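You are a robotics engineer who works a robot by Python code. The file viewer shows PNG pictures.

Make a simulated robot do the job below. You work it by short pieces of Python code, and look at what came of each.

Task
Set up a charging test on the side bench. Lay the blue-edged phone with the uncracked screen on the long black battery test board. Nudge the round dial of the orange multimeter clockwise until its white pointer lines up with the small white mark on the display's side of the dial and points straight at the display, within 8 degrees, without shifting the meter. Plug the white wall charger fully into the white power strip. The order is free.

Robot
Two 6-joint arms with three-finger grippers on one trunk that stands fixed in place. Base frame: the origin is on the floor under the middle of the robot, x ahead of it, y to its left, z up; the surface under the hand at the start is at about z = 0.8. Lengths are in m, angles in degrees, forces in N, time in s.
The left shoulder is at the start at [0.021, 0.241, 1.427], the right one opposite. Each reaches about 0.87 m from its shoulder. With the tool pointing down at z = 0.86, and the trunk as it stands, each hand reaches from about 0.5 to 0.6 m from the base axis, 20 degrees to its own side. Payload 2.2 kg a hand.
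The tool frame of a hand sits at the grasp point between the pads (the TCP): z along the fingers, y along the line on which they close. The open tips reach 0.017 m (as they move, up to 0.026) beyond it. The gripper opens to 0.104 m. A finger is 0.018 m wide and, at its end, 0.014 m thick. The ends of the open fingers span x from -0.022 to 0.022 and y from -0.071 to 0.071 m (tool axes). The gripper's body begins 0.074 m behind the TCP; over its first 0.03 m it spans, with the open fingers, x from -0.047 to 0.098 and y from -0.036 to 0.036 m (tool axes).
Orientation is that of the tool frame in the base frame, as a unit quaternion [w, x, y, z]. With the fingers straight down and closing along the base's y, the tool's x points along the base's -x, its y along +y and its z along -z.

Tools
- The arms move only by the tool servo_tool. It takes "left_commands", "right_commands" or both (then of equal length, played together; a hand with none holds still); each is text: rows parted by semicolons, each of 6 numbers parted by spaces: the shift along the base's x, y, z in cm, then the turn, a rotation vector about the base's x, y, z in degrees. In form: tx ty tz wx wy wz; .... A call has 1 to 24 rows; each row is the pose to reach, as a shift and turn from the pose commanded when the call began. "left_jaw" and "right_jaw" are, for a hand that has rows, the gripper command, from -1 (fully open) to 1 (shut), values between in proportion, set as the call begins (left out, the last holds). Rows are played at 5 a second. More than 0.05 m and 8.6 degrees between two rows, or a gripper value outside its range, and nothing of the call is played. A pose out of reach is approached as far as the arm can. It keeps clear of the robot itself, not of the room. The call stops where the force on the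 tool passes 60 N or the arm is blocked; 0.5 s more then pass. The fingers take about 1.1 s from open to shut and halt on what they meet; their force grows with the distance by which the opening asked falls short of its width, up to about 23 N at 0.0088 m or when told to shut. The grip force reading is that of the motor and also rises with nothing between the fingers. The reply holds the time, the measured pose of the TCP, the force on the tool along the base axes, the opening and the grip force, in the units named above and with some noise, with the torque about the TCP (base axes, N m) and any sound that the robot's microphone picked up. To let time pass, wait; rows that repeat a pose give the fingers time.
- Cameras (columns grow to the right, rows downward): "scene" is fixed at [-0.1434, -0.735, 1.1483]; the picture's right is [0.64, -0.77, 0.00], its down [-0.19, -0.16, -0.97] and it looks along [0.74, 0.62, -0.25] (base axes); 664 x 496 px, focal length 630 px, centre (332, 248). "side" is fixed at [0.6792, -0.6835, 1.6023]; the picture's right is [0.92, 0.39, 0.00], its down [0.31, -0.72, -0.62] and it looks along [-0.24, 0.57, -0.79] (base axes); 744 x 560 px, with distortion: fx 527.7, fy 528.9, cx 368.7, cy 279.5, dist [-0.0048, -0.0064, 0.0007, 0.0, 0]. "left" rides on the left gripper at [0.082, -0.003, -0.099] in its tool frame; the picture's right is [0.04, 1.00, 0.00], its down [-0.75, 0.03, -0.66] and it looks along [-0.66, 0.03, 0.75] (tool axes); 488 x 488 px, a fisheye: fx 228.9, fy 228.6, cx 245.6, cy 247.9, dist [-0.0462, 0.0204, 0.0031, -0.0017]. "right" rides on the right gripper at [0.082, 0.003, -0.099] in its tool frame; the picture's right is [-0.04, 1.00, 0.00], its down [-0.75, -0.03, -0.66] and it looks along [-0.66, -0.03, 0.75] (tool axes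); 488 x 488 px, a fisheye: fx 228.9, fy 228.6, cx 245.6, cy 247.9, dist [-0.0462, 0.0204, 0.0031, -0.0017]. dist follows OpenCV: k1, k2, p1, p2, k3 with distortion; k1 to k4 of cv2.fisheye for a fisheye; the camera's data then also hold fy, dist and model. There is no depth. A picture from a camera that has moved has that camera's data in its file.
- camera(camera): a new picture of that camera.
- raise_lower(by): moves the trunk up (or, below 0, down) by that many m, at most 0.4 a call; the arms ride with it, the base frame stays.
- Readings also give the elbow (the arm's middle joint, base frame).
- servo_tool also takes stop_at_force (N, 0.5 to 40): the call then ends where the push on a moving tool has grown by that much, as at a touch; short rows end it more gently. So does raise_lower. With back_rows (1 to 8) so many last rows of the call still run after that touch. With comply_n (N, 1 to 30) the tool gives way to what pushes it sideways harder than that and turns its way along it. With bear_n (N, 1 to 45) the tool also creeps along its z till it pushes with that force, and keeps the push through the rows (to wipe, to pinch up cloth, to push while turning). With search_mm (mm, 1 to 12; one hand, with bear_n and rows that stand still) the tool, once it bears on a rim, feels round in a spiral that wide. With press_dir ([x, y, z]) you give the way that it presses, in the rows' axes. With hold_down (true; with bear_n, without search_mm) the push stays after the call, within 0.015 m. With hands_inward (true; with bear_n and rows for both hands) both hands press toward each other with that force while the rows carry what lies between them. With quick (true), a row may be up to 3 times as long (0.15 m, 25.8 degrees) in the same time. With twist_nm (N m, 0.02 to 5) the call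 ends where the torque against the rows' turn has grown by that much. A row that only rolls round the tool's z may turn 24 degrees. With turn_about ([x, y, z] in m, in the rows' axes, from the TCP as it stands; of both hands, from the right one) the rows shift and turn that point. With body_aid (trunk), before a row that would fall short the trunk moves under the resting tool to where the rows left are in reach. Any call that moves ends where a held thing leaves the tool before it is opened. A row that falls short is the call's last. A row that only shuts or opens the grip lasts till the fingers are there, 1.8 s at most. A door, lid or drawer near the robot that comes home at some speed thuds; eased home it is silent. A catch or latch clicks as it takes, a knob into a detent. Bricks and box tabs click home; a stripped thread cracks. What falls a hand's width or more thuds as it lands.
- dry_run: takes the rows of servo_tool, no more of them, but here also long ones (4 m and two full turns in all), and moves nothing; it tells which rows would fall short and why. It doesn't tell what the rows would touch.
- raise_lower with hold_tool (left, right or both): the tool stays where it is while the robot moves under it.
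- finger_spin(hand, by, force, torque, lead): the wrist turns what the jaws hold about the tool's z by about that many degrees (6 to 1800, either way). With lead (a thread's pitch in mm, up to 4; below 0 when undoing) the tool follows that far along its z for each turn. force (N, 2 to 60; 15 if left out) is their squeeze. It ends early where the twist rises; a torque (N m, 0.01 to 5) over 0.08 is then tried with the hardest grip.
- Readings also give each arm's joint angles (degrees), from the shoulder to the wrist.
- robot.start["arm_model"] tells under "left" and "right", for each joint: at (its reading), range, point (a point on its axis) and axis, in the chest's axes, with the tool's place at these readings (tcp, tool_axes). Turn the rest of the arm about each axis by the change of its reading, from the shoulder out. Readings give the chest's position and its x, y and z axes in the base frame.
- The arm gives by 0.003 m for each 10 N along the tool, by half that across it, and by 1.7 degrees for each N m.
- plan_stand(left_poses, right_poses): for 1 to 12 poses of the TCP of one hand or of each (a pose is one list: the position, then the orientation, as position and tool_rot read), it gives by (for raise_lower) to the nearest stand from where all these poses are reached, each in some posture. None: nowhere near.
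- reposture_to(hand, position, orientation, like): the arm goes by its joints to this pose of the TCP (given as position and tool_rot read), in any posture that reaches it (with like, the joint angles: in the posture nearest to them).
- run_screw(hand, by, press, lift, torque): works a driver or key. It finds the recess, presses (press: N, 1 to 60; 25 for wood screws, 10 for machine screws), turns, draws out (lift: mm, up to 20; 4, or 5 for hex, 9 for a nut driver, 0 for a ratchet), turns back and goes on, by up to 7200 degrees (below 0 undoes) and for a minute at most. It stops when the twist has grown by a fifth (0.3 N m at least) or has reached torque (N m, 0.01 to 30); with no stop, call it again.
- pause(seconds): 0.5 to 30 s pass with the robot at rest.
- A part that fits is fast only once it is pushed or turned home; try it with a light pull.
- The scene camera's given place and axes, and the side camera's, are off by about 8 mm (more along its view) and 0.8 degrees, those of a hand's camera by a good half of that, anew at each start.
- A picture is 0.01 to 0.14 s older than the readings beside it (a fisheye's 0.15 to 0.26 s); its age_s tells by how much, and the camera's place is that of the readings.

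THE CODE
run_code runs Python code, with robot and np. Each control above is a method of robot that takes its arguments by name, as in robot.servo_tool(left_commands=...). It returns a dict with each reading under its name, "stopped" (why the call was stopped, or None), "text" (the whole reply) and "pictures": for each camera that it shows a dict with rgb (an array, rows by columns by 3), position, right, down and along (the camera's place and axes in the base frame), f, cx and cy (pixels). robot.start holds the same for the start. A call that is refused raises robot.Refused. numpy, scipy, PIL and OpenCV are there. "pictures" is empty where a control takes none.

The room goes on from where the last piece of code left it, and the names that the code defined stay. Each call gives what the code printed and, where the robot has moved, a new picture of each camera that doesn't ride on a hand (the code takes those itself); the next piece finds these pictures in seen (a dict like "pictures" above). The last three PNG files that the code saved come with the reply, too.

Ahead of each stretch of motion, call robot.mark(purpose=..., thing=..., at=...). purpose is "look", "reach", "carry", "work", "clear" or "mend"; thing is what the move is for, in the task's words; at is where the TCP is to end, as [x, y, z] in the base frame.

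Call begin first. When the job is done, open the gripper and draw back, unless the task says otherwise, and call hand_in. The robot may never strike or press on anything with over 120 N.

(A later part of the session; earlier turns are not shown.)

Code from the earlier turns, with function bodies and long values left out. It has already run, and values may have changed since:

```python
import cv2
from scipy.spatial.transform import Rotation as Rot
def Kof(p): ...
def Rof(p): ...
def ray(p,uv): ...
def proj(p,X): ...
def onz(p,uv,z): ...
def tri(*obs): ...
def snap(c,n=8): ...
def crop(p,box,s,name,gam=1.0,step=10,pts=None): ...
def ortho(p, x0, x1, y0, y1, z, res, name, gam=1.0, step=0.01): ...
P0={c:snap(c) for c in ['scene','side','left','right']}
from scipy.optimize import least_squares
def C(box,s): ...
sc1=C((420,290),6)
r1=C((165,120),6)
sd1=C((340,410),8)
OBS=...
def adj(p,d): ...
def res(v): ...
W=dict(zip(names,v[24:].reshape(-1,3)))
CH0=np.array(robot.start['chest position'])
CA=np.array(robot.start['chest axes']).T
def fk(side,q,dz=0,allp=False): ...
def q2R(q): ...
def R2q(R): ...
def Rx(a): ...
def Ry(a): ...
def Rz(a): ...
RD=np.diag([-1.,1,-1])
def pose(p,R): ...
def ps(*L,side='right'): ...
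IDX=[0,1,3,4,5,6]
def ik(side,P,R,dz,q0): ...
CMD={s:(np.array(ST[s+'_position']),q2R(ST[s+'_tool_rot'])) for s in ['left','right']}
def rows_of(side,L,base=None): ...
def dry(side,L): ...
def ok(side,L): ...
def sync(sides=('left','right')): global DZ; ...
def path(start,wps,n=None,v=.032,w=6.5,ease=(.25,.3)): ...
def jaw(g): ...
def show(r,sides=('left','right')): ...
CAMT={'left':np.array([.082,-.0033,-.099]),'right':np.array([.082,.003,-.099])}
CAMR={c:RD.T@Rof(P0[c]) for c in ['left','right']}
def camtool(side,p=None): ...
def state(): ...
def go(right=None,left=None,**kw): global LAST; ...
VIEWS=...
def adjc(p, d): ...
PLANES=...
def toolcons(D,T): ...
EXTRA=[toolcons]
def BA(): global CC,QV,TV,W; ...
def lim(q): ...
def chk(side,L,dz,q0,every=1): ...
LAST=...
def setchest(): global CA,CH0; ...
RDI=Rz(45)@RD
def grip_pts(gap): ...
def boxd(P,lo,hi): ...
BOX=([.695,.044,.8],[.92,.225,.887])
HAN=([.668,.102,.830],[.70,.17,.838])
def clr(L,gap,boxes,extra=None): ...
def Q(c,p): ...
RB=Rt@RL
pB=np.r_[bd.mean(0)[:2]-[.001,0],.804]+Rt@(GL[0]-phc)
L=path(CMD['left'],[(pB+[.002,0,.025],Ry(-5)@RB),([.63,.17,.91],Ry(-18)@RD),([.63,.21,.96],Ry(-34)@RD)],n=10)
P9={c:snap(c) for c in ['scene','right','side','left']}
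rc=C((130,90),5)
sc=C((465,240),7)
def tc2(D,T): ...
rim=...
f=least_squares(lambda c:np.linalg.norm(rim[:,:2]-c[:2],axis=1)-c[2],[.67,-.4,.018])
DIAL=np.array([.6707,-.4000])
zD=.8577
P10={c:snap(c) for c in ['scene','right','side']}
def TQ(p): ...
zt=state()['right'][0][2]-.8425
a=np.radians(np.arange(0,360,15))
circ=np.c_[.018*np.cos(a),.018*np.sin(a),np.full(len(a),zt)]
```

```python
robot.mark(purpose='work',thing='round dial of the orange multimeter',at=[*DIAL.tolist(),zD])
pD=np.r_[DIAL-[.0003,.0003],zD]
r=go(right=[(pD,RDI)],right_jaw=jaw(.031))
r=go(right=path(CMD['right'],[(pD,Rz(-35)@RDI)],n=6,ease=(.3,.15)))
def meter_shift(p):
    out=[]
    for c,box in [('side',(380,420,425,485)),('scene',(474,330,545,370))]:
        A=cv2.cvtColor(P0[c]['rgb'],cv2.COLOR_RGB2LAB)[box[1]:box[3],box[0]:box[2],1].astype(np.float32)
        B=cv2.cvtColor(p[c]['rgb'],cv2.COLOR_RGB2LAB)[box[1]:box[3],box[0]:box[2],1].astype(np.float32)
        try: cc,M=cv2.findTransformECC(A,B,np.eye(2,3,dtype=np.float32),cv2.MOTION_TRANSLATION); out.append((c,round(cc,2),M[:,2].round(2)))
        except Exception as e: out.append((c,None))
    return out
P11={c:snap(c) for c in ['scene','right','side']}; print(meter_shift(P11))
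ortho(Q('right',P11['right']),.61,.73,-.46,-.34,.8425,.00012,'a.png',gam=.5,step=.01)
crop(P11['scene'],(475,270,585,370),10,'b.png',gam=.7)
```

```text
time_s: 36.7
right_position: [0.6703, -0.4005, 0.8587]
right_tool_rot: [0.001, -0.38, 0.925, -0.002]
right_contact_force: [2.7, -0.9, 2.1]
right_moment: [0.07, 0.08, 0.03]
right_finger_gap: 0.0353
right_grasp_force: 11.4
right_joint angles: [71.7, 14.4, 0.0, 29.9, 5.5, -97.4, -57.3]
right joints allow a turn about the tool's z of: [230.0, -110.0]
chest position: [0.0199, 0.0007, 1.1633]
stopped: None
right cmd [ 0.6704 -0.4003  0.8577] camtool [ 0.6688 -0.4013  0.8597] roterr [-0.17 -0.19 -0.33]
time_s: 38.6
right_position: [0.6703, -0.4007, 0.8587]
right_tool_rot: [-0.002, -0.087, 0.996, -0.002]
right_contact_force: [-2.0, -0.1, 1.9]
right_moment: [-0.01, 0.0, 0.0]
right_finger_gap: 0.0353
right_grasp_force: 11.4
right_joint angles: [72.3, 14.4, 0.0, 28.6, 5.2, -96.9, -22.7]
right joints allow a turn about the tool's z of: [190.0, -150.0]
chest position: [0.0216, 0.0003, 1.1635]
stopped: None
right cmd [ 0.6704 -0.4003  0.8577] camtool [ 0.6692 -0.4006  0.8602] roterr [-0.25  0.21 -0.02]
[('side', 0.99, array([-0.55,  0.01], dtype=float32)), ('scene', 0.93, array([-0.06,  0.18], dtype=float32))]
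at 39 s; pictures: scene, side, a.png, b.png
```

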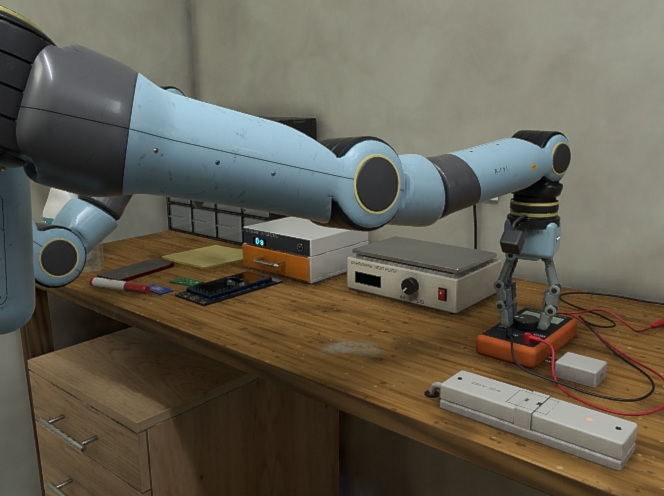

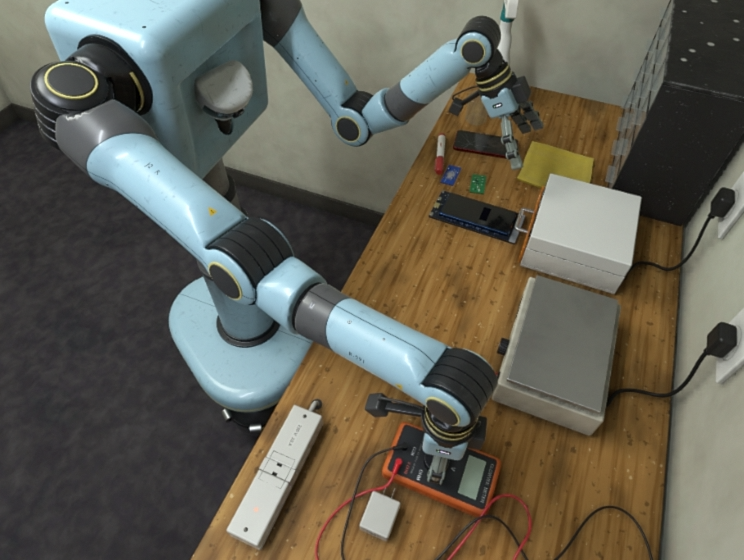

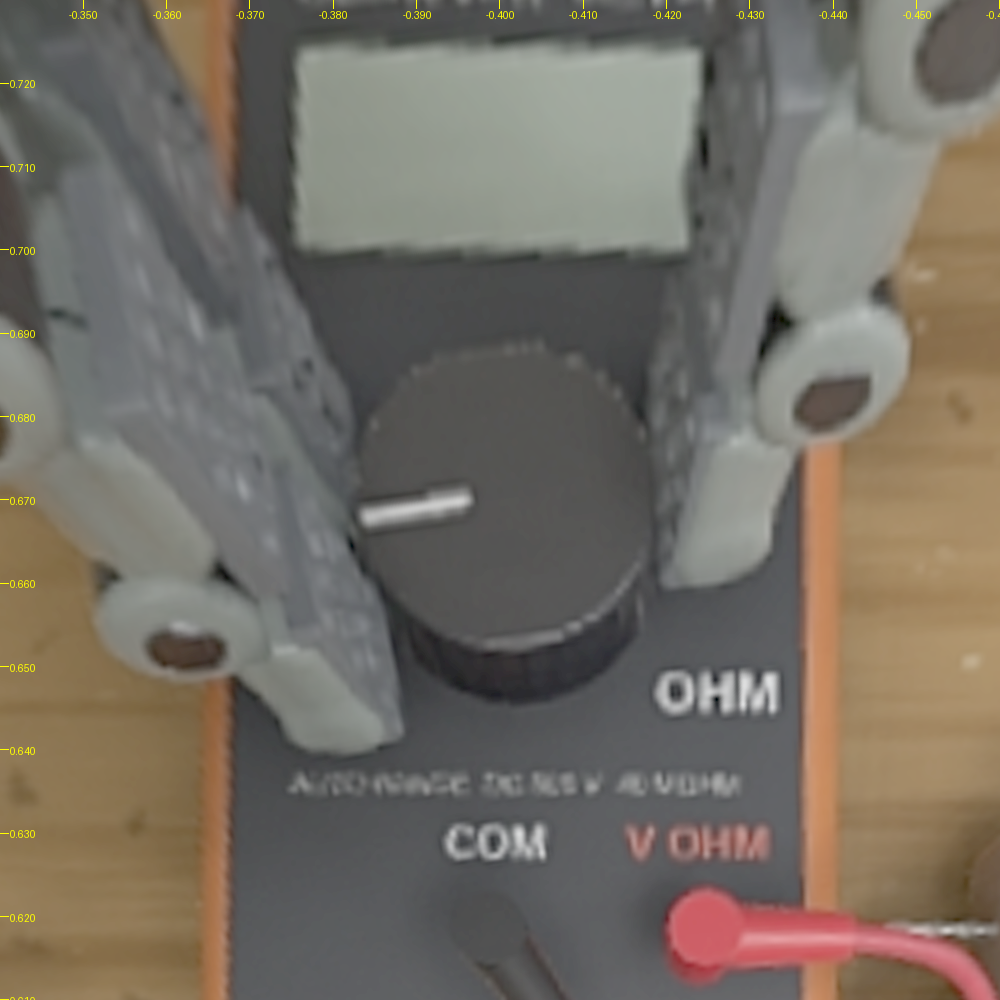

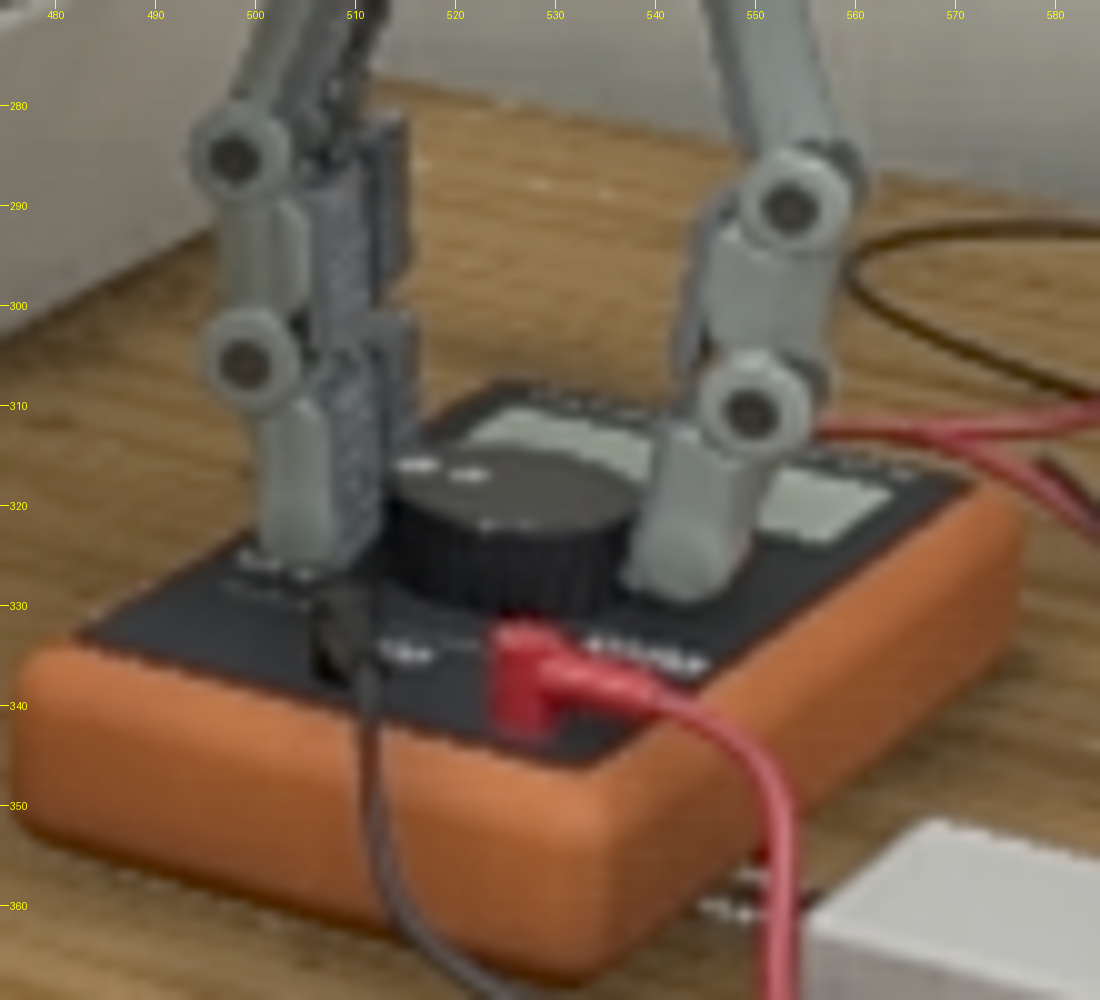

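```python
r=go(right=path(CMD['right'],[(pD,Rz(-85)@RDI),(pD,Rz(-135.3)@RDI)],n=16,ease=(.12,.3)))
P12={c:snap(c) for c in ['scene','right','side']}; print(meter_shift(P12))
ortho(Q('right',P12['right']),.61,.75,-.47,-.33,.8425,.00014,'a.png',gam=.5,step=.01)
crop(P12['scene'],(475,270,615,395),8,'b.png',gam=.7)
crop(P12['right'],(60,60,430,400),3,'c.png',gam=.8,step=20)
```

```text
time_s: 42.1
right_position: [0.6696, -0.3997, 0.8597]
right_tool_rot: [-0.002, 0.711, 0.703, -0.002]
right_contact_force: [-2.5, -0.4, 4.2]
right_moment: [0.03, 0.01, -0.01]
right_finger_gap: 0.0353
right_grasp_force: 11.7
right_joint angles: [73.4, 14.3, 0.0, 26.3, 5.2, -96.1, 77.7]
right joints allow a turn about the tool's z of: [90.0, -250.0]
chest position: [0.0214, 0.0004, 1.1635]
stopped: None
right cmd [ 0.6704 -0.4003  0.8577] camtool [ 0.6707 -0.4     0.8599] roterr [ 0.    0.32 -0.35]
[('side', 0.76, array([ 0.28, -0.45], dtype=float32)), ('scene', 0.94, array([-0.51, -0.2 ], dtype=float32))]
at 42 s; pictures: scene, side, a.png, b.png, c.png
```

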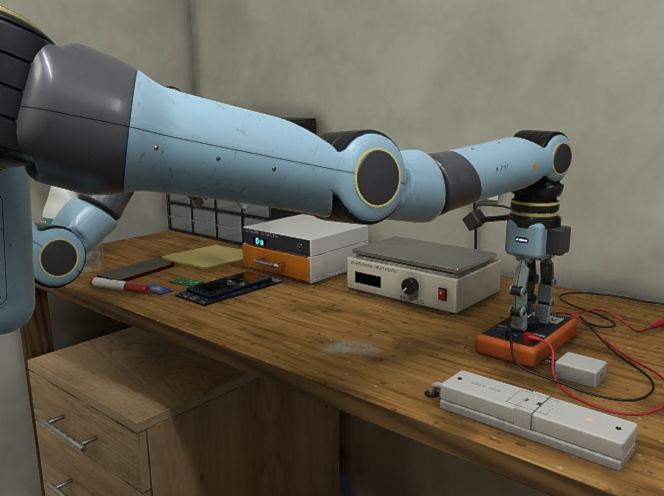

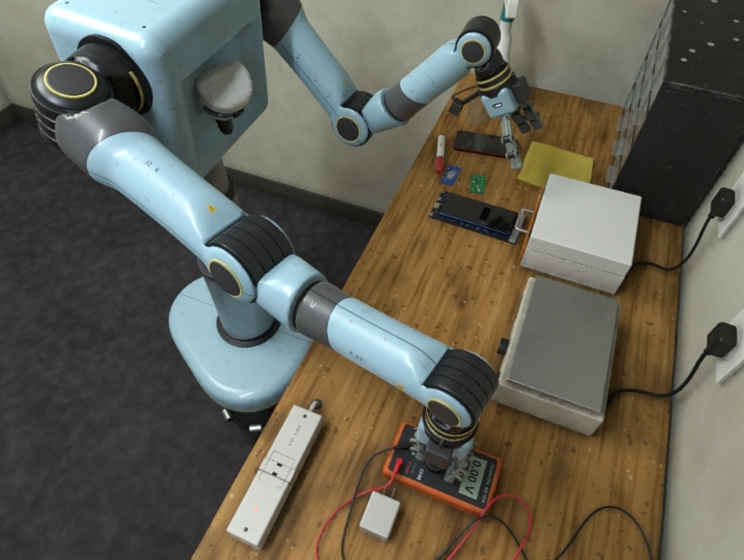

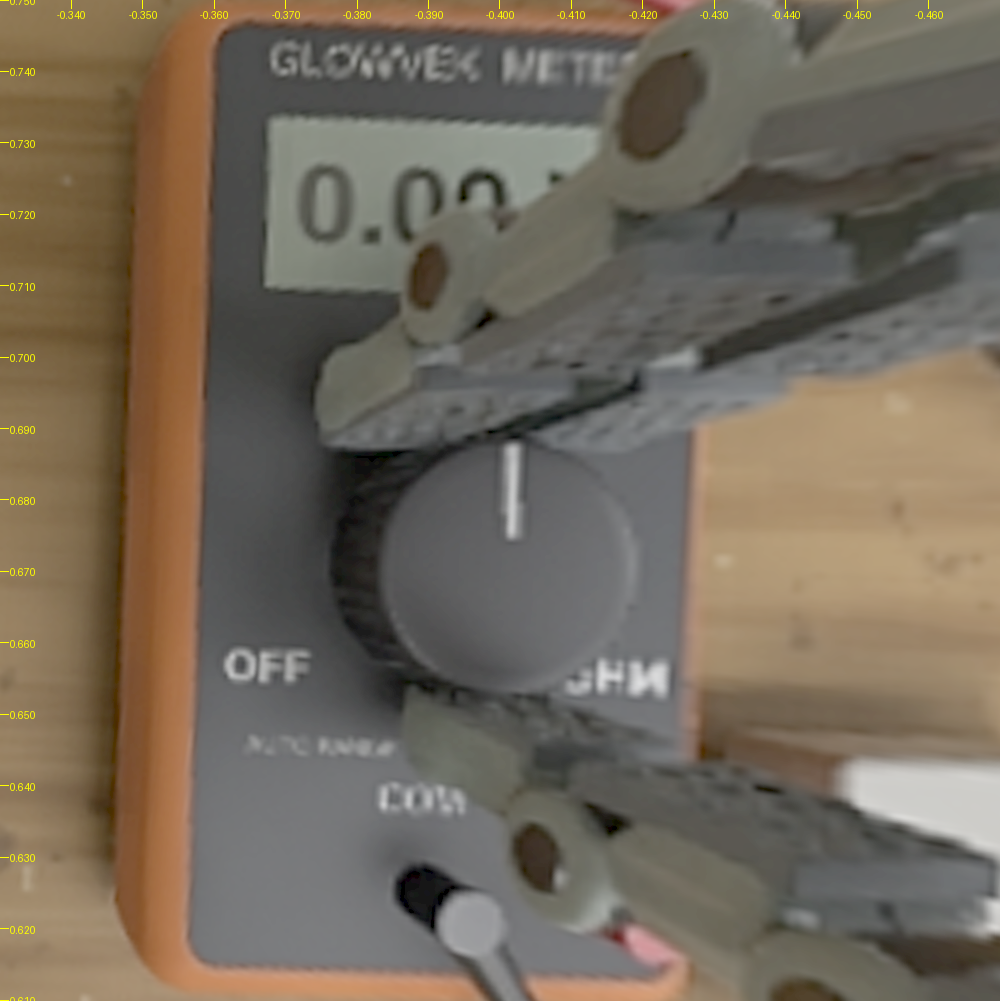

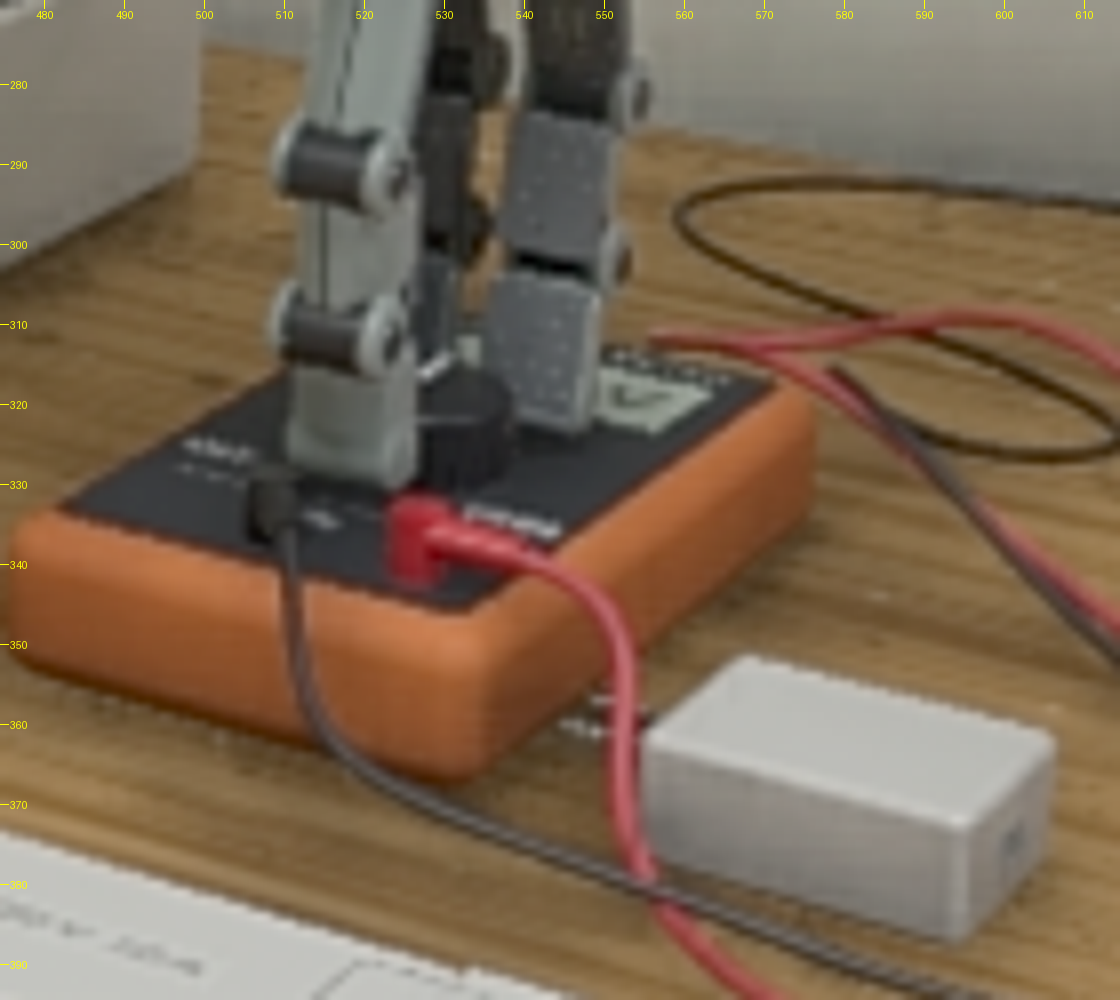

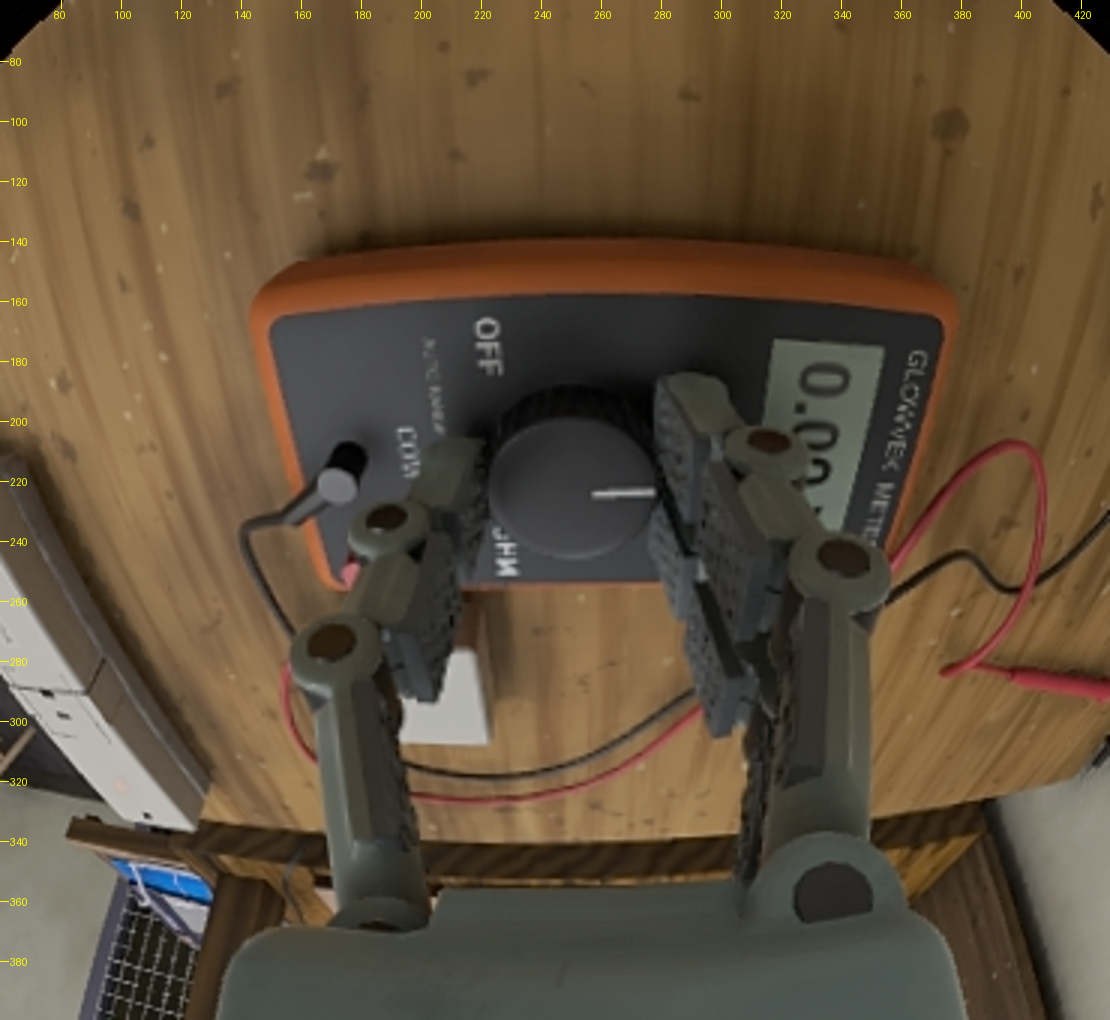

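```python
setchest()
CHG=np.mean([W[n] for n in ['chNL','chFL','chFR','chNR']],0); print(CHG)
RC=Rz(-90)@RD; pC=np.array([CHG[0],CHG[1]-.006,.8318])
RI=Ry(-90)@RD; print(RI)
SL=np.array([.4597,-.5002,.8314])
pI=SL+[-.0213,0,.031]
L1=path(CMD['right'],[([.668,-.405,.876],RC),([.635,-.475,.880],RC),(pC+[0,0,.028],RC)],n=9)
L2=path((pC,RC),[(pC+[0,-.012,.004],RC),(pC+[-.002,-.022,.022],RC),([.60,-.52,.905],Ry(-20)@Rz(15)@RC),([.52,-.51,.93],Ry(-58)@Rz(55)@RC),(pI+[0,0,.065],RI)],n=24)
q=chk('right',L1+[(pC,RC)],0,LAST['right_joint angles'],2); q=chk('right',L2+[(pI,RI)],0,q,2)
print(fk('right',q,allp=True)[2])
print(dry('right',L1+[(pC,RC)]+L2[1::2]+[(pI,RI)]))
```

```text
[ 0.6202 -0.4966  0.8209]
[[-0.  0.  1.]
 [ 0.  1.  0.]
 [-1.  0. -0.]]
0 [ 0.67  -0.401  0.862] [ 72.8  14.6  27.9   5.4 -96.7  77.3] err 0.00 chestmargin 34.8 
2 [ 0.66  -0.423  0.878] [  71.    17.    33.9    6.9 -101.2   75.7] err 0.00 chestmargin 37.1 
4 [ 0.642 -0.46   0.88 ] [  68.5   21.    37.9    9.3 -103.2   73.1] err 0.00 chestmargin 40.9 
6 [ 0.626 -0.493  0.87 ] [  66.1   24.6   39.5   11.7 -103.    70.8] err 0.00 chestmargin 44.1 
8 [ 0.62  -0.503  0.86 ] [  65.    25.5   39.2   12.5 -101.8   70.1] err 0.00 chestmargin 44.9 
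9 [ 0.62  -0.503  0.832] [ 64.1  25.1  35.9  12.5 -97.7  69.7] err 0.00 chestmargin 44.3 
0 [ 0.62  -0.506  0.832] [ 64.7  25.3  34.8  12.4 -97.2  69.3] err 0.00 chestmargin 44.6 
2 [ 0.619 -0.524  0.849] [ 67.6  26.8  31.9  11.9 -97.3  67.3] err 0.00 chestmargin 46.5 
4 [ 0.611 -0.523  0.884] [  58.6   30.5   53.    20.9 -103.6   66.9] err 0.00 chestmargin 48.9 
6 [ 0.602 -0.52   0.903] [ 47.3  36.7  72.   33.8 -99.3  65.4] err 0.00 chestmargin 52.8 
8 [ 0.583 -0.517  0.916] [ 34.8  44.5  88.   42.5 -89.   63.9] err 0.00 chestmargin 57.8 
10 [ 0.561 -0.515  0.924] [ 20.   56.3 100.   50.4 -71.   63.3] err 0.00 chestmargin 65.9 
12 [ 0.536 -0.512  0.929] [ -3.3  78.4 108.5  51.7 -39.2  73.4] err 0.00 chestmargin 87.3 
13 [ 0.523 -0.51   0.93 ] [-16.   90.  109.9  33.5 -24.3  95.1] err 1.27 chestmargin 99.0 
14 [ 0.51  -0.509  0.93 ] [-20.6  90.  110.7   8.6 -21.3 112.8] err 2.78 chestmargin 99.0 
15 [ 0.496 -0.507  0.93 ] [-26.1  90.  111.8 -21.5 -23.9 135.1] err 3.82 chestmargin 99.0 
16 [ 0.482 -0.505  0.93 ] [-31.9  90.  112.8 -43.  -31.3 148.4] err 4.33 chestmargin 99.0 
17 [ 0.47  -0.504  0.929] [-37.   90.  113.4 -55.1 -39.3 153.1] err 4.38 chestmargin 99.0 
18 [ 0.461 -0.503  0.929] [-40.9  90.  113.6 -62.3 -45.9 154.1] err 4.18 chestmargin 99.0 
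19 [ 0.453 -0.502  0.928] [-43.8  90.  113.5 -67.  -51.1 153.9] err 3.89 chestmargin 99.0 
20 [ 0.446 -0.501  0.928] [-45.9  90.  113.4 -70.2 -54.9 153.3] err 3.60 chestmargin 99.0 
21 [ 0.442 -0.501  0.928] [-47.3  90.  113.2 -72.3 -57.4 152.7] err 3.37 chestmargin 99.0 
22 [ 0.439 -0.5    0.927] [-48.1  90.  113.1 -73.5 -58.9 152.3] err 3.22 chestmargin 99.0 
23 [ 0.438 -0.5    0.927] [-48.4  90.  113.1 -73.9 -59.4 152.1] err 3.17 chestmargin 99.0 
24 [ 0.438 -0.5    0.862] [-39.1  71.1 108.  -89.1 -40.8 153.4] err 0.00 chestmargin 80.0 
[[ 0.0409 -0.1696  1.1622]
 [ 0.0409 -0.2406  1.1622]
 [ 0.0178 -0.338   1.138 ]
 [-0.014  -0.5652  1.0607]
 [ 0.0631 -0.563   0.9881]
 [ 0.2262 -0.5001  0.8623]
 [ 0.2812 -0.5002  0.8623]]
right hand would fall short: row 17, 18, 19, 20, 21, 22, 23 (row 17: the arm can't take that pose from this posture; short by 0.01 m and 6.0 degrees; another posture of the arm reaches the last pose; with body_aid the robot looks for a place from which the rows are in reach)
at 42 s; pictures: scene, side
```

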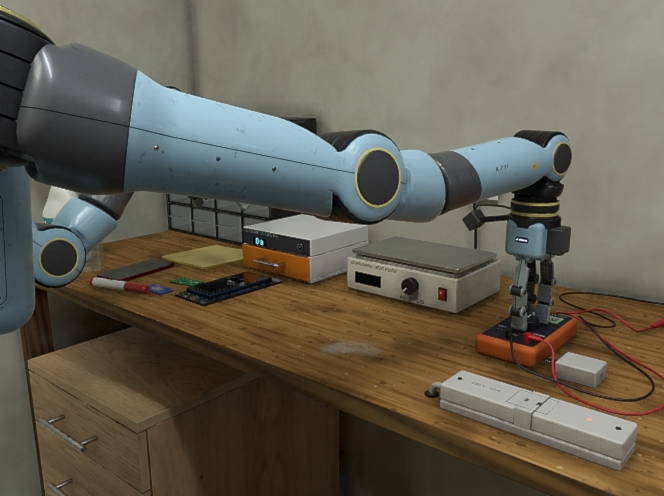

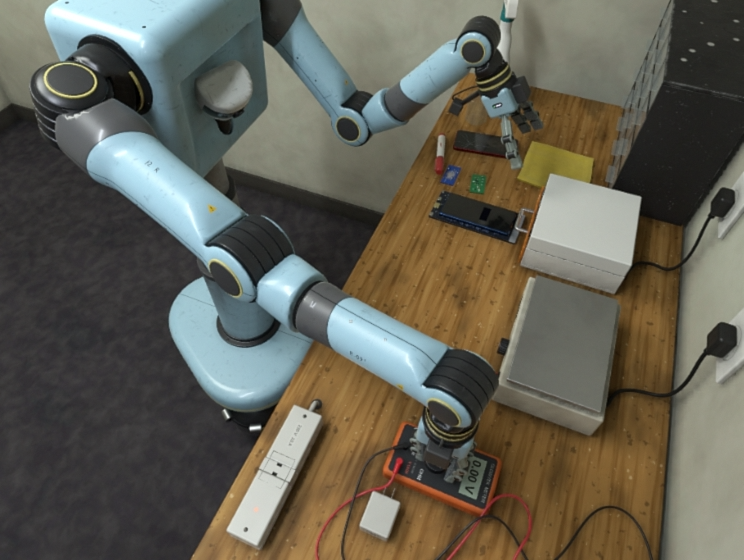

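```python
def fakechest(z):
    global CH0,CA
    f=np.clip((1.30-z)/(1.30-1.1633),0,1); CH0=np.array([.0012+f*.019,.0005,z]); CA=Ry(.2+4.43*f)
for z in [1.19,1.21,1.23,1.25,1.28,1.32,1.36,1.40]:
    fakechest(z); print('chest z',z)
    for h in [.07,.03,0]:
        q,e=ik('right',pI+[0,0,h],RI,0,[-25,40,0,90,-110,-40,160]); print('   ',h,np.round(q[IDX],1),round(e,2))
setchest()
```

```text
chest z 1.19
    0.07 [-50.3  90.  111.7 -75.1 -58.3 153.9] 1.49
    0.03 [-39.   71.1 108.  -88.4 -40.  153. ] 0.0
    0 [ -32.2   59.5  103.1 -101.9  -31.2  157.9] 0.0
chest z 1.21
    0.07 [-51.1  88.8 110.7 -76.8 -56.4 154.9] 0.0
    0.03 [-33.9  62.1 104.5 -97.8 -32.4 155.7] 0.0
    0 [ -29.1   53.6   99.2 -112.2  -27.6  163.8] 0.0
chest z 1.23
    0.07 [-38.1  69.2 107.4 -89.4 -37.4 152.7] 0.0
    0.03 [ -30.4   55.7  100.7 -107.8  -28.1  161. ] 0.0
    0 [ -26.4   48.8   95.2 -123.2  -25.7  171. ] 0.0
chest z 1.25
    0.07 [-33.5  60.9 103.8 -98.8 -30.7 155.9] 0.0
    0.03 [ -27.7   50.6   96.8 -118.7  -25.6  167.9] 0.0
    0 [ -24.1   44.7   90.9 -134.   -25.2  178.6] 0.0
chest z 1.28
    0.07 [ -28.9   52.2   98.1 -114.5  -25.5  165. ] 0.0
    0.03 [ -24.1   44.3   90.4 -135.2  -24.7  179.4] 0.0
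    0 [ -20.8   39.6   83.9 -148.4  -26.6  188.8] 0.0
chest z 1.32
    0.07 [ -24.2   44.    90.  -136.   -24.3  180. ] 0.0
    0.03 [ -19.7   38.    81.2 -152.9  -27.4  191.9] 0.0
    0 [ -16.1   34.2   73.6 -162.3  -31.2  197.8] 0.0
chest z 1.36
    0.07 [ -19.7   38.    81.2 -152.9  -27.4  191.9] 0.0
    0.03 [ -14.8   33.1   70.9 -164.8  -32.7  199.3] 0.0
    0 [ -10.6   29.9   61.7 -171.3  -38.   202.6] 0.0
chest z 1.4
    0.07 [ -14.8   33.1   70.9 -164.8  -32.7  199.3] 0.0
    0.03 [  -9.    29.    58.2 -173.1  -40.   203.4] 0.0
    0 [  -3.2   26.3   45.8 -178.   -47.2  204.9] 0.0
at 42 s; pictures: none, as the robot has not moved
```

```python
robot.mark(purpose='clear',thing='round dial of the orange multimeter',at=pD.tolist())
r=go(right=[(pD+[0,0,.001],CMD['right'][1])],right_jaw=jaw(.052))
robot.mark(purpose='reach',thing='white wall charger',at=pC.tolist())
L1=path(CMD['right'],[([.6695,-.403,.877],RC),([.650,-.44,.884],RC),([.626,-.49,.876],RC),(pC+[0,0,.026],RC)],n=10)
print(clr(L1,.052,[([.603,-.444,.8],[.76,-.358,.83]),([.605,-.47,.8],[.626,-.395,.843])]))
r=go(right=L1)
P13={c:snap(c) for c in ['scene','right','side']}; print(meter_shift(P13))
crop(P13['right'],(150,60,350,300),5,'a.png',gam=.8,step=10)
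crop(P13['scene'],(510,270,650,410),8,'b.png',gam=.7)
ortho(Q('side',P13['side']),.55,.78,-.58,-.33,.8425,.0002,'c.png',gam=.7)
```

```text
time_s: 42.8
right_position: [0.67, -0.3986, 0.8602]
right_tool_rot: [-0.003, 0.711, 0.703, -0.002]
right_contact_force: [0.1, 0.2, 0.1]
right_moment: [-0.01, 0.0, 0.02]
right_finger_gap: 0.052
right_grasp_force: 0.1
right_joint angles: [73.0, 14.3, 0.0, 27.4, 5.3, -96.7, 77.9]
right joints allow a turn about the tool's z of: [90.0, -250.0]
chest position: [0.0221, 0.0002, 1.1634]
stopped: None
right cmd [ 0.6704 -0.4003  0.8587] camtool [ 0.6703 -0.3989  0.8595] roterr [ 0.08  0.4  -0.35]
[[0.0084 0.02   0.0275 0.0295 0.0293 0.0274 0.0303 0.0342 0.0359 0.0368]
 [0.004  0.0101 0.0145 0.0165 0.0163 0.0145 0.012  0.0189 0.0228 0.0229]]
time_s: 45.1
right_position: [0.6212, -0.5019, 0.8614]
right_tool_rot: [-0.004, 0.708, 0.706, -0.002]
right_contact_force: [0.4, 0.0, -0.2]
right_moment: [-0.02, 0.02, 0.0]
right_finger_gap: 0.052
right_grasp_force: 0.0
right_joint angles: [65.1, 25.5, 0.0, 39.4, 12.5, -102.3, 70.3]
right joints allow a turn about the tool's z of: [100.0, -240.0]
chest position: [0.022, 0.0001, 1.1635]
stopped: None
right cmd [ 0.6202 -0.5026  0.8578] camtool [ 0.6201 -0.5018  0.8596] roterr [ 0.16  0.49 -0.16]
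[('side', None), ('scene', 0.84, array([-0.59, -0.36], dtype=float32))]
at 45 s; pictures: scene, side, a.png, b.png, c.png
```

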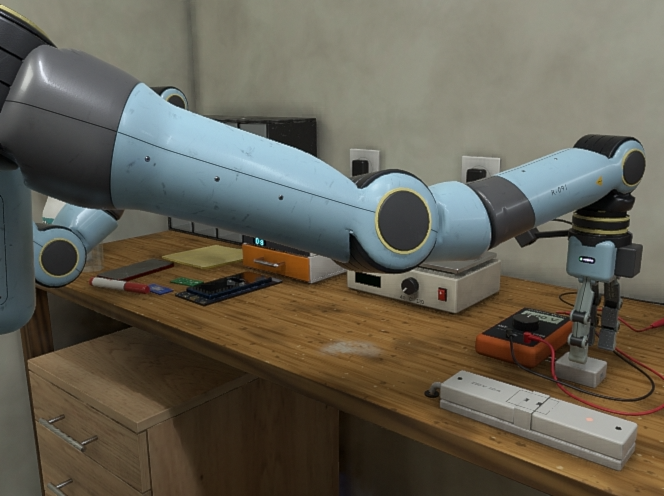

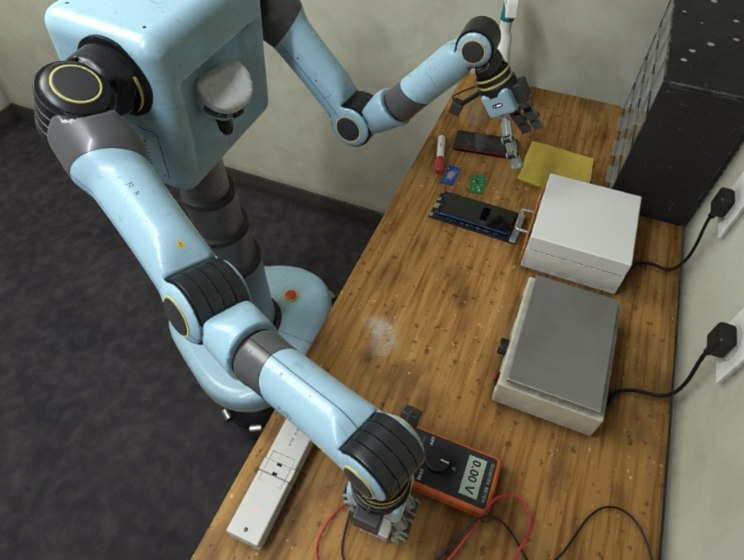

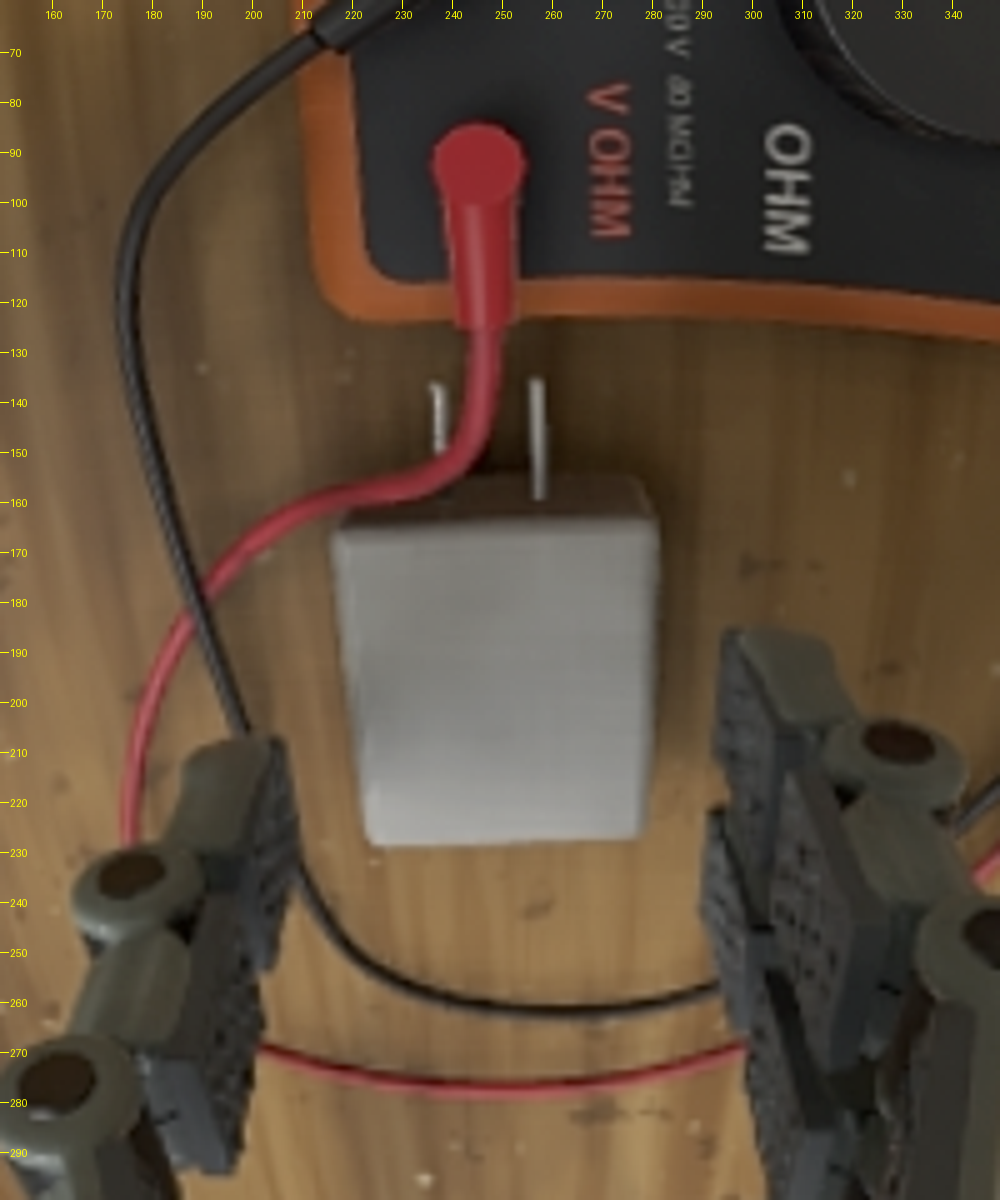

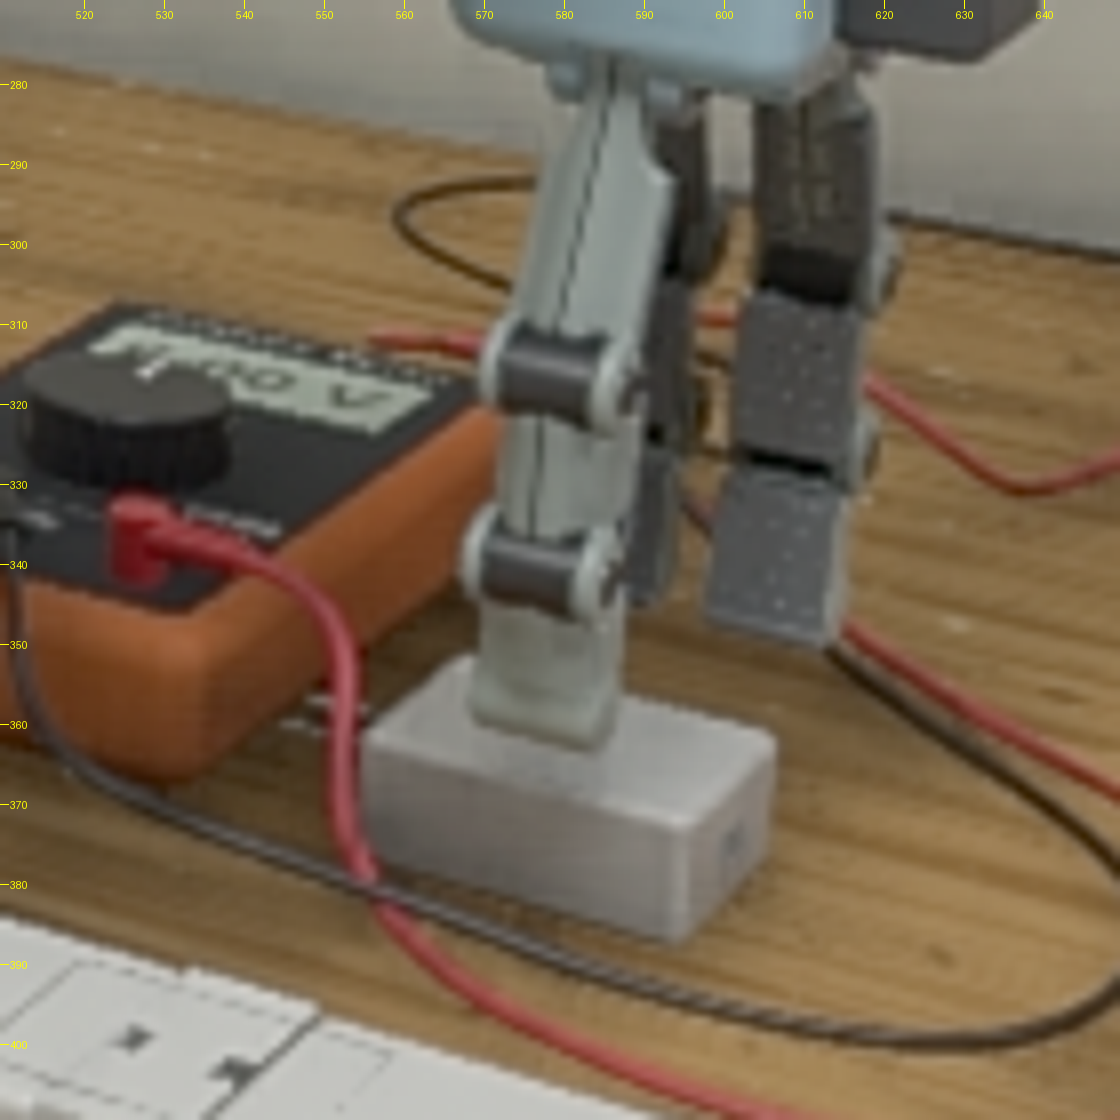

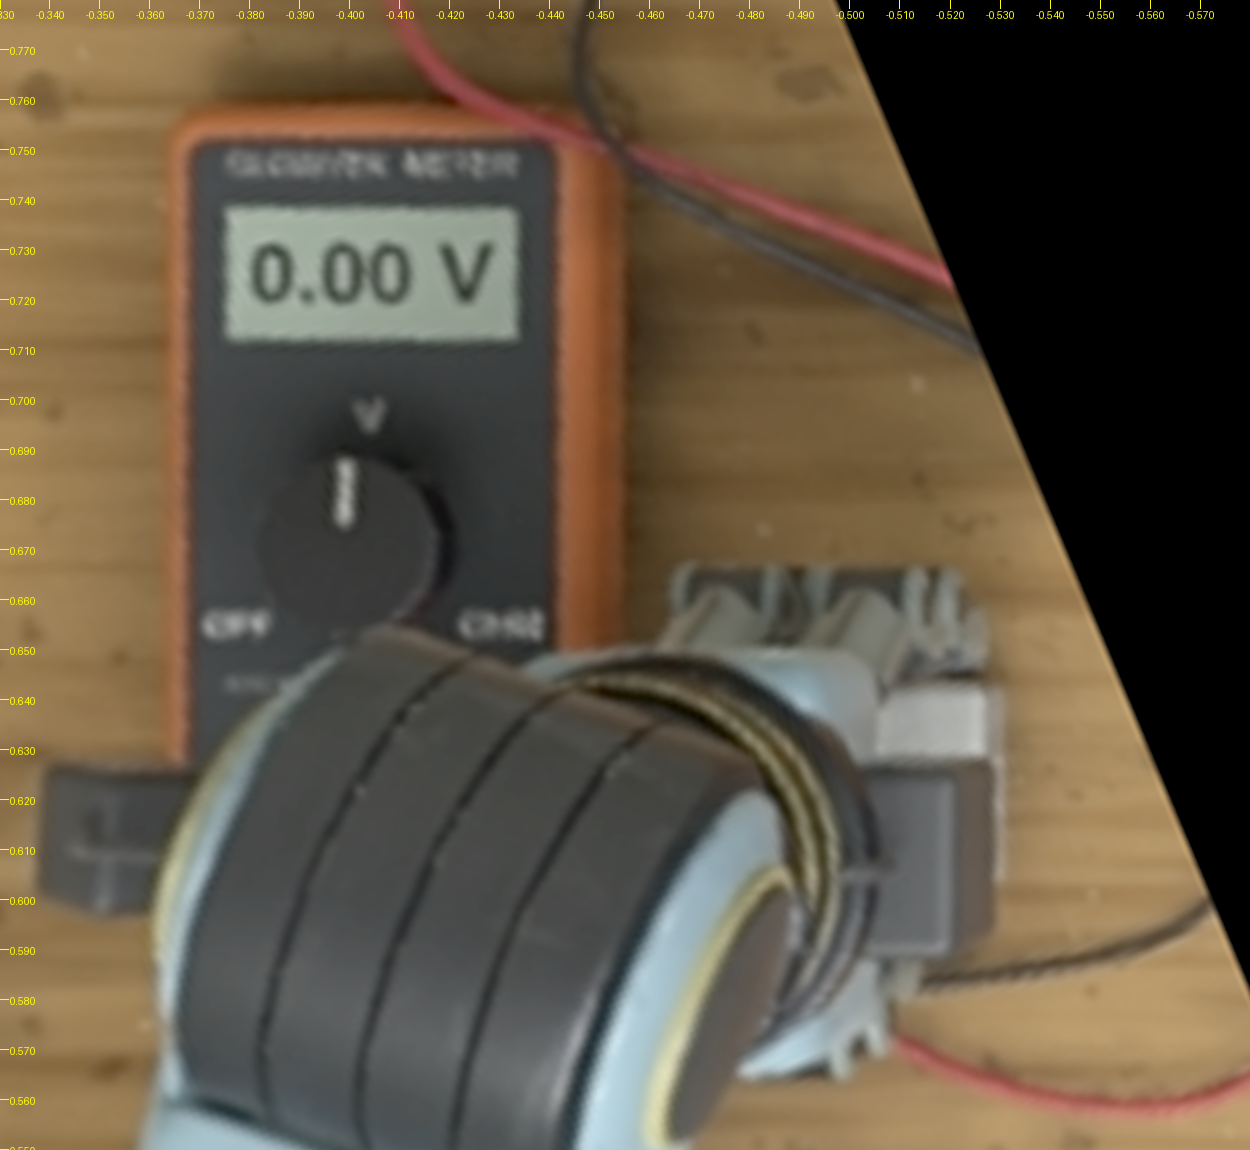

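```python
VIEWS['r3']=('right',P13['right']); rd=C((150,60),5)
for n,uv in {'chNL':rd(334,531),'chFL':rd(657,520),'chFR':rd(640,837),'chNR':rd(368,846)}.items(): OBS[n]['r3']=uv
OBS['prF']={'r3':rd(537,379),'side':sd1(440,624)}
OBS['prN']={'r3':rd(437,384),'scene':sc1(751,423),'right':r1(650,809)}
PLANES.append(['chNL','chFL','chFR','chNR']); PLANES.append(['prF','prN'])
BA()
for n in ['screwL','screwR','slotL','slotR','chNL','chFL','chFR','chNR','prF','prN','spot1']: print(n,W[n],TV['r3'][1].T@(W[n]-TV['r3'][0]))
print(TV['r3'])
```

```text
scene [-0.0032 -0.0061 -0.013 ] [ 0.3813 -0.3687  0.459 ]
side [ 0.0013 -0.0003 -0.0052] [-0.0306  0.2695  0.2338]
left [ 0.003  -0.0026 -0.0054] [ 0.2366  0.178  -0.0843]
right [-0.0029  0.0012  0.0005] [0.0143 0.0448 0.4204]
left [ 0.0001 -0.0001 -0.    ] [ 0.0242  0.02   -0.0107]
right [ 0.0005 -0.0001 -0.    ] [0.2413 0.0273 0.0603]
r1 [-0.0003  0.0001  0.0003] [-0.1705 -0.0208 -0.0215]
r2 [-0.0001 -0.0003  0.0001] [ 0.027   0.0035 -0.0043]
r3 [-0.      0.0002 -0.0004] [-0.0184  0.0086 -0.011 ]
big faceNR {'scene': [-1.0, -0.0], 'right': [-0.3, 0.1], 'side': [-0.0, 0.3]}
big phNR {'scene': [-0.3, 0.3], 'right': [1.1, 0.7], 'side': [0.3, 0.1], 'r1': [-0.4, -0.1]}
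big grNR {'scene': [1.0, 0.1], 'left': [0.1, -0.2], 'side': [-0.1, -0.2]}
screwL [ 0.4596 -0.4118  0.831 ] [ 0.0891 -0.1607  0.0301]
screwR [ 0.4594 -0.5888  0.831 ] [-0.0878 -0.1601  0.0295]
slotL [ 0.4596 -0.4934  0.831 ] [ 0.0076 -0.1604  0.0299]
slotR [ 0.4593 -0.5076  0.8309] [-0.0067 -0.1606  0.0299]
chNL [ 0.5996 -0.4711  0.8202] [ 0.0304 -0.0204  0.0401]
chFL [ 0.6413 -0.4713  0.8203] [0.0304 0.0212 0.0398]
chFR [ 0.6407 -0.5224  0.8201] [-0.0207  0.0208  0.0399]
chNR [ 0.599  -0.522   0.8199] [-0.0205 -0.0208  0.0403]
prF [ 0.6266 -0.4536  0.8129] [0.048  0.0065 0.0474]
prN [ 0.6138 -0.4536  0.8127] [ 0.0479 -0.0063  0.0475]
spot1 [ 0.407  -0.5526  0.7986] [-0.052  -0.2126  0.0623]
(array([ 0.6201, -0.5017,  0.8601]), array([[ 0.0044,  1.    , -0.0043],
       [ 1.    , -0.0044,  0.0032],
       [ 0.0032, -0.0043, -1.    ]]))
at 45 s; pictures: none, as the robot has not moved
```

```python
CMD['right']=(np.array([.6204,-.5018,.8600]),Rot.from_rotvec(np.radians([.12,.33,-.22])).as_matrix()@RC)
RC2=Rz(-.3)@RC; pC=np.array([.6202,-.5025,.8312])
r=go(right=path(CMD['right'],[(pC,RC2)],n=4,ease=(.3,.5)))
if not r['stopped'] and np.linalg.norm(r['right_contact_force'])<3:
    r=go(right=[CMD['right']],right_jaw=1)
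    P14={c:snap(c) for c in ['scene','right']}
    crop(P14['right'],(150,80,350,310),5,'a.png',gam=.8,step=10)
    if .038<r['right_finger_gap']<.044:
        robot.mark(purpose='carry',thing='white wall charger',at=pI.tolist())
        L=path(CMD['right'],[(pC+[0,-.010,.003],RC2),(pC+[-.001,-.020,.014],RC2),([.610,-.524,.868],Ry(-7)@Rz(5)@RC)],n=7,ease=(.5,.2))
        print(dry('right',L))
        r=go(right=L)
        P15={c:snap(c) for c in ['scene','right','side']}; print(meter_shift(P15))
        crop(P15['right'],(150,80,350,310),5,'b.png',gam=.8,step=10)
        crop(P15['scene'],(510,270,650,410),8,'c.png',gam=.7)
```

```text
time_s: 46.3
right_position: [0.62, -0.5023, 0.8305]
right_tool_rot: [0.001, 0.708, 0.706, -0.002]
right_contact_force: [0.1, -0.2, 0.1]
right_moment: [0.02, 0.0, -0.03]
right_finger_gap: 0.052
right_grasp_force: 0.0
right_joint angles: [63.6, 25.0, 0.0, 36.8, 12.4, -98.0, 70.2]
right joints allow a turn about the tool's z of: [100.0, -240.0]
chest position: [0.022, 0.0002, 1.1635]
stopped: None
right cmd [ 0.6202 -0.5025  0.8312] camtool [ 0.6194 -0.5028  0.8309] roterr [-0.24  0.08  0.14]
time_s: 47.4
right_position: [0.6198, -0.5026, 0.83]
right_tool_rot: [0.001, 0.708, 0.706, 0.002]
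right_contact_force: [0.1, -0.6, 1.0]
right_mean force: [0.04, 0.1, 0.89]
right_moment: [-0.01, 0.0, 0.01]
right_finger_gap: 0.043
right_grasp_force: 22.7
right_joint angles: [63.5, 25.2, 0.0, 37.1, 13.0, -98.0, 70.2]
right joints allow a turn about the tool's z of: [100.0, -240.0]
chest position: [0.0219, 0.0002, 1.1635]
stopped: None
right cmd [ 0.6202 -0.5025  0.8312] camtool [ 0.6195 -0.5022  0.8315] roterr [ 0.08 -0.24  0.14]
every row is in reach
time_s: 49.1
right_position: [0.6096, -0.5245, 0.8682]
right_tool_rot: [0.048, 0.673, 0.737, 0.04]
right_contact_force: [0.5, 0.0, 0.1]
right_moment: [0.01, 0.02, 0.0]
right_finger_gap: 0.043
right_grasp_force: 22.6
right_joint angles: [56.8, 30.5, 0.0, 53.4, 21.0, -101.8, 66.7]
right joints allow a turn about the tool's z of: [100.0, -230.0]
chest position: [0.0219, 0.0001, 1.1634]
stopped: None
right cmd [ 0.61  -0.524  0.868] camtool [ 0.6104 -0.5256  0.8678] roterr [-0.35 -0.16  0.18]
[('side', 0.76, array([ 0.46, -0.58], dtype=float32)), ('scene', 0.94, array([-0.59, -0.19], dtype=float32))]
at 49 s; pictures: scene, side, a.png, b.png, c.png
```

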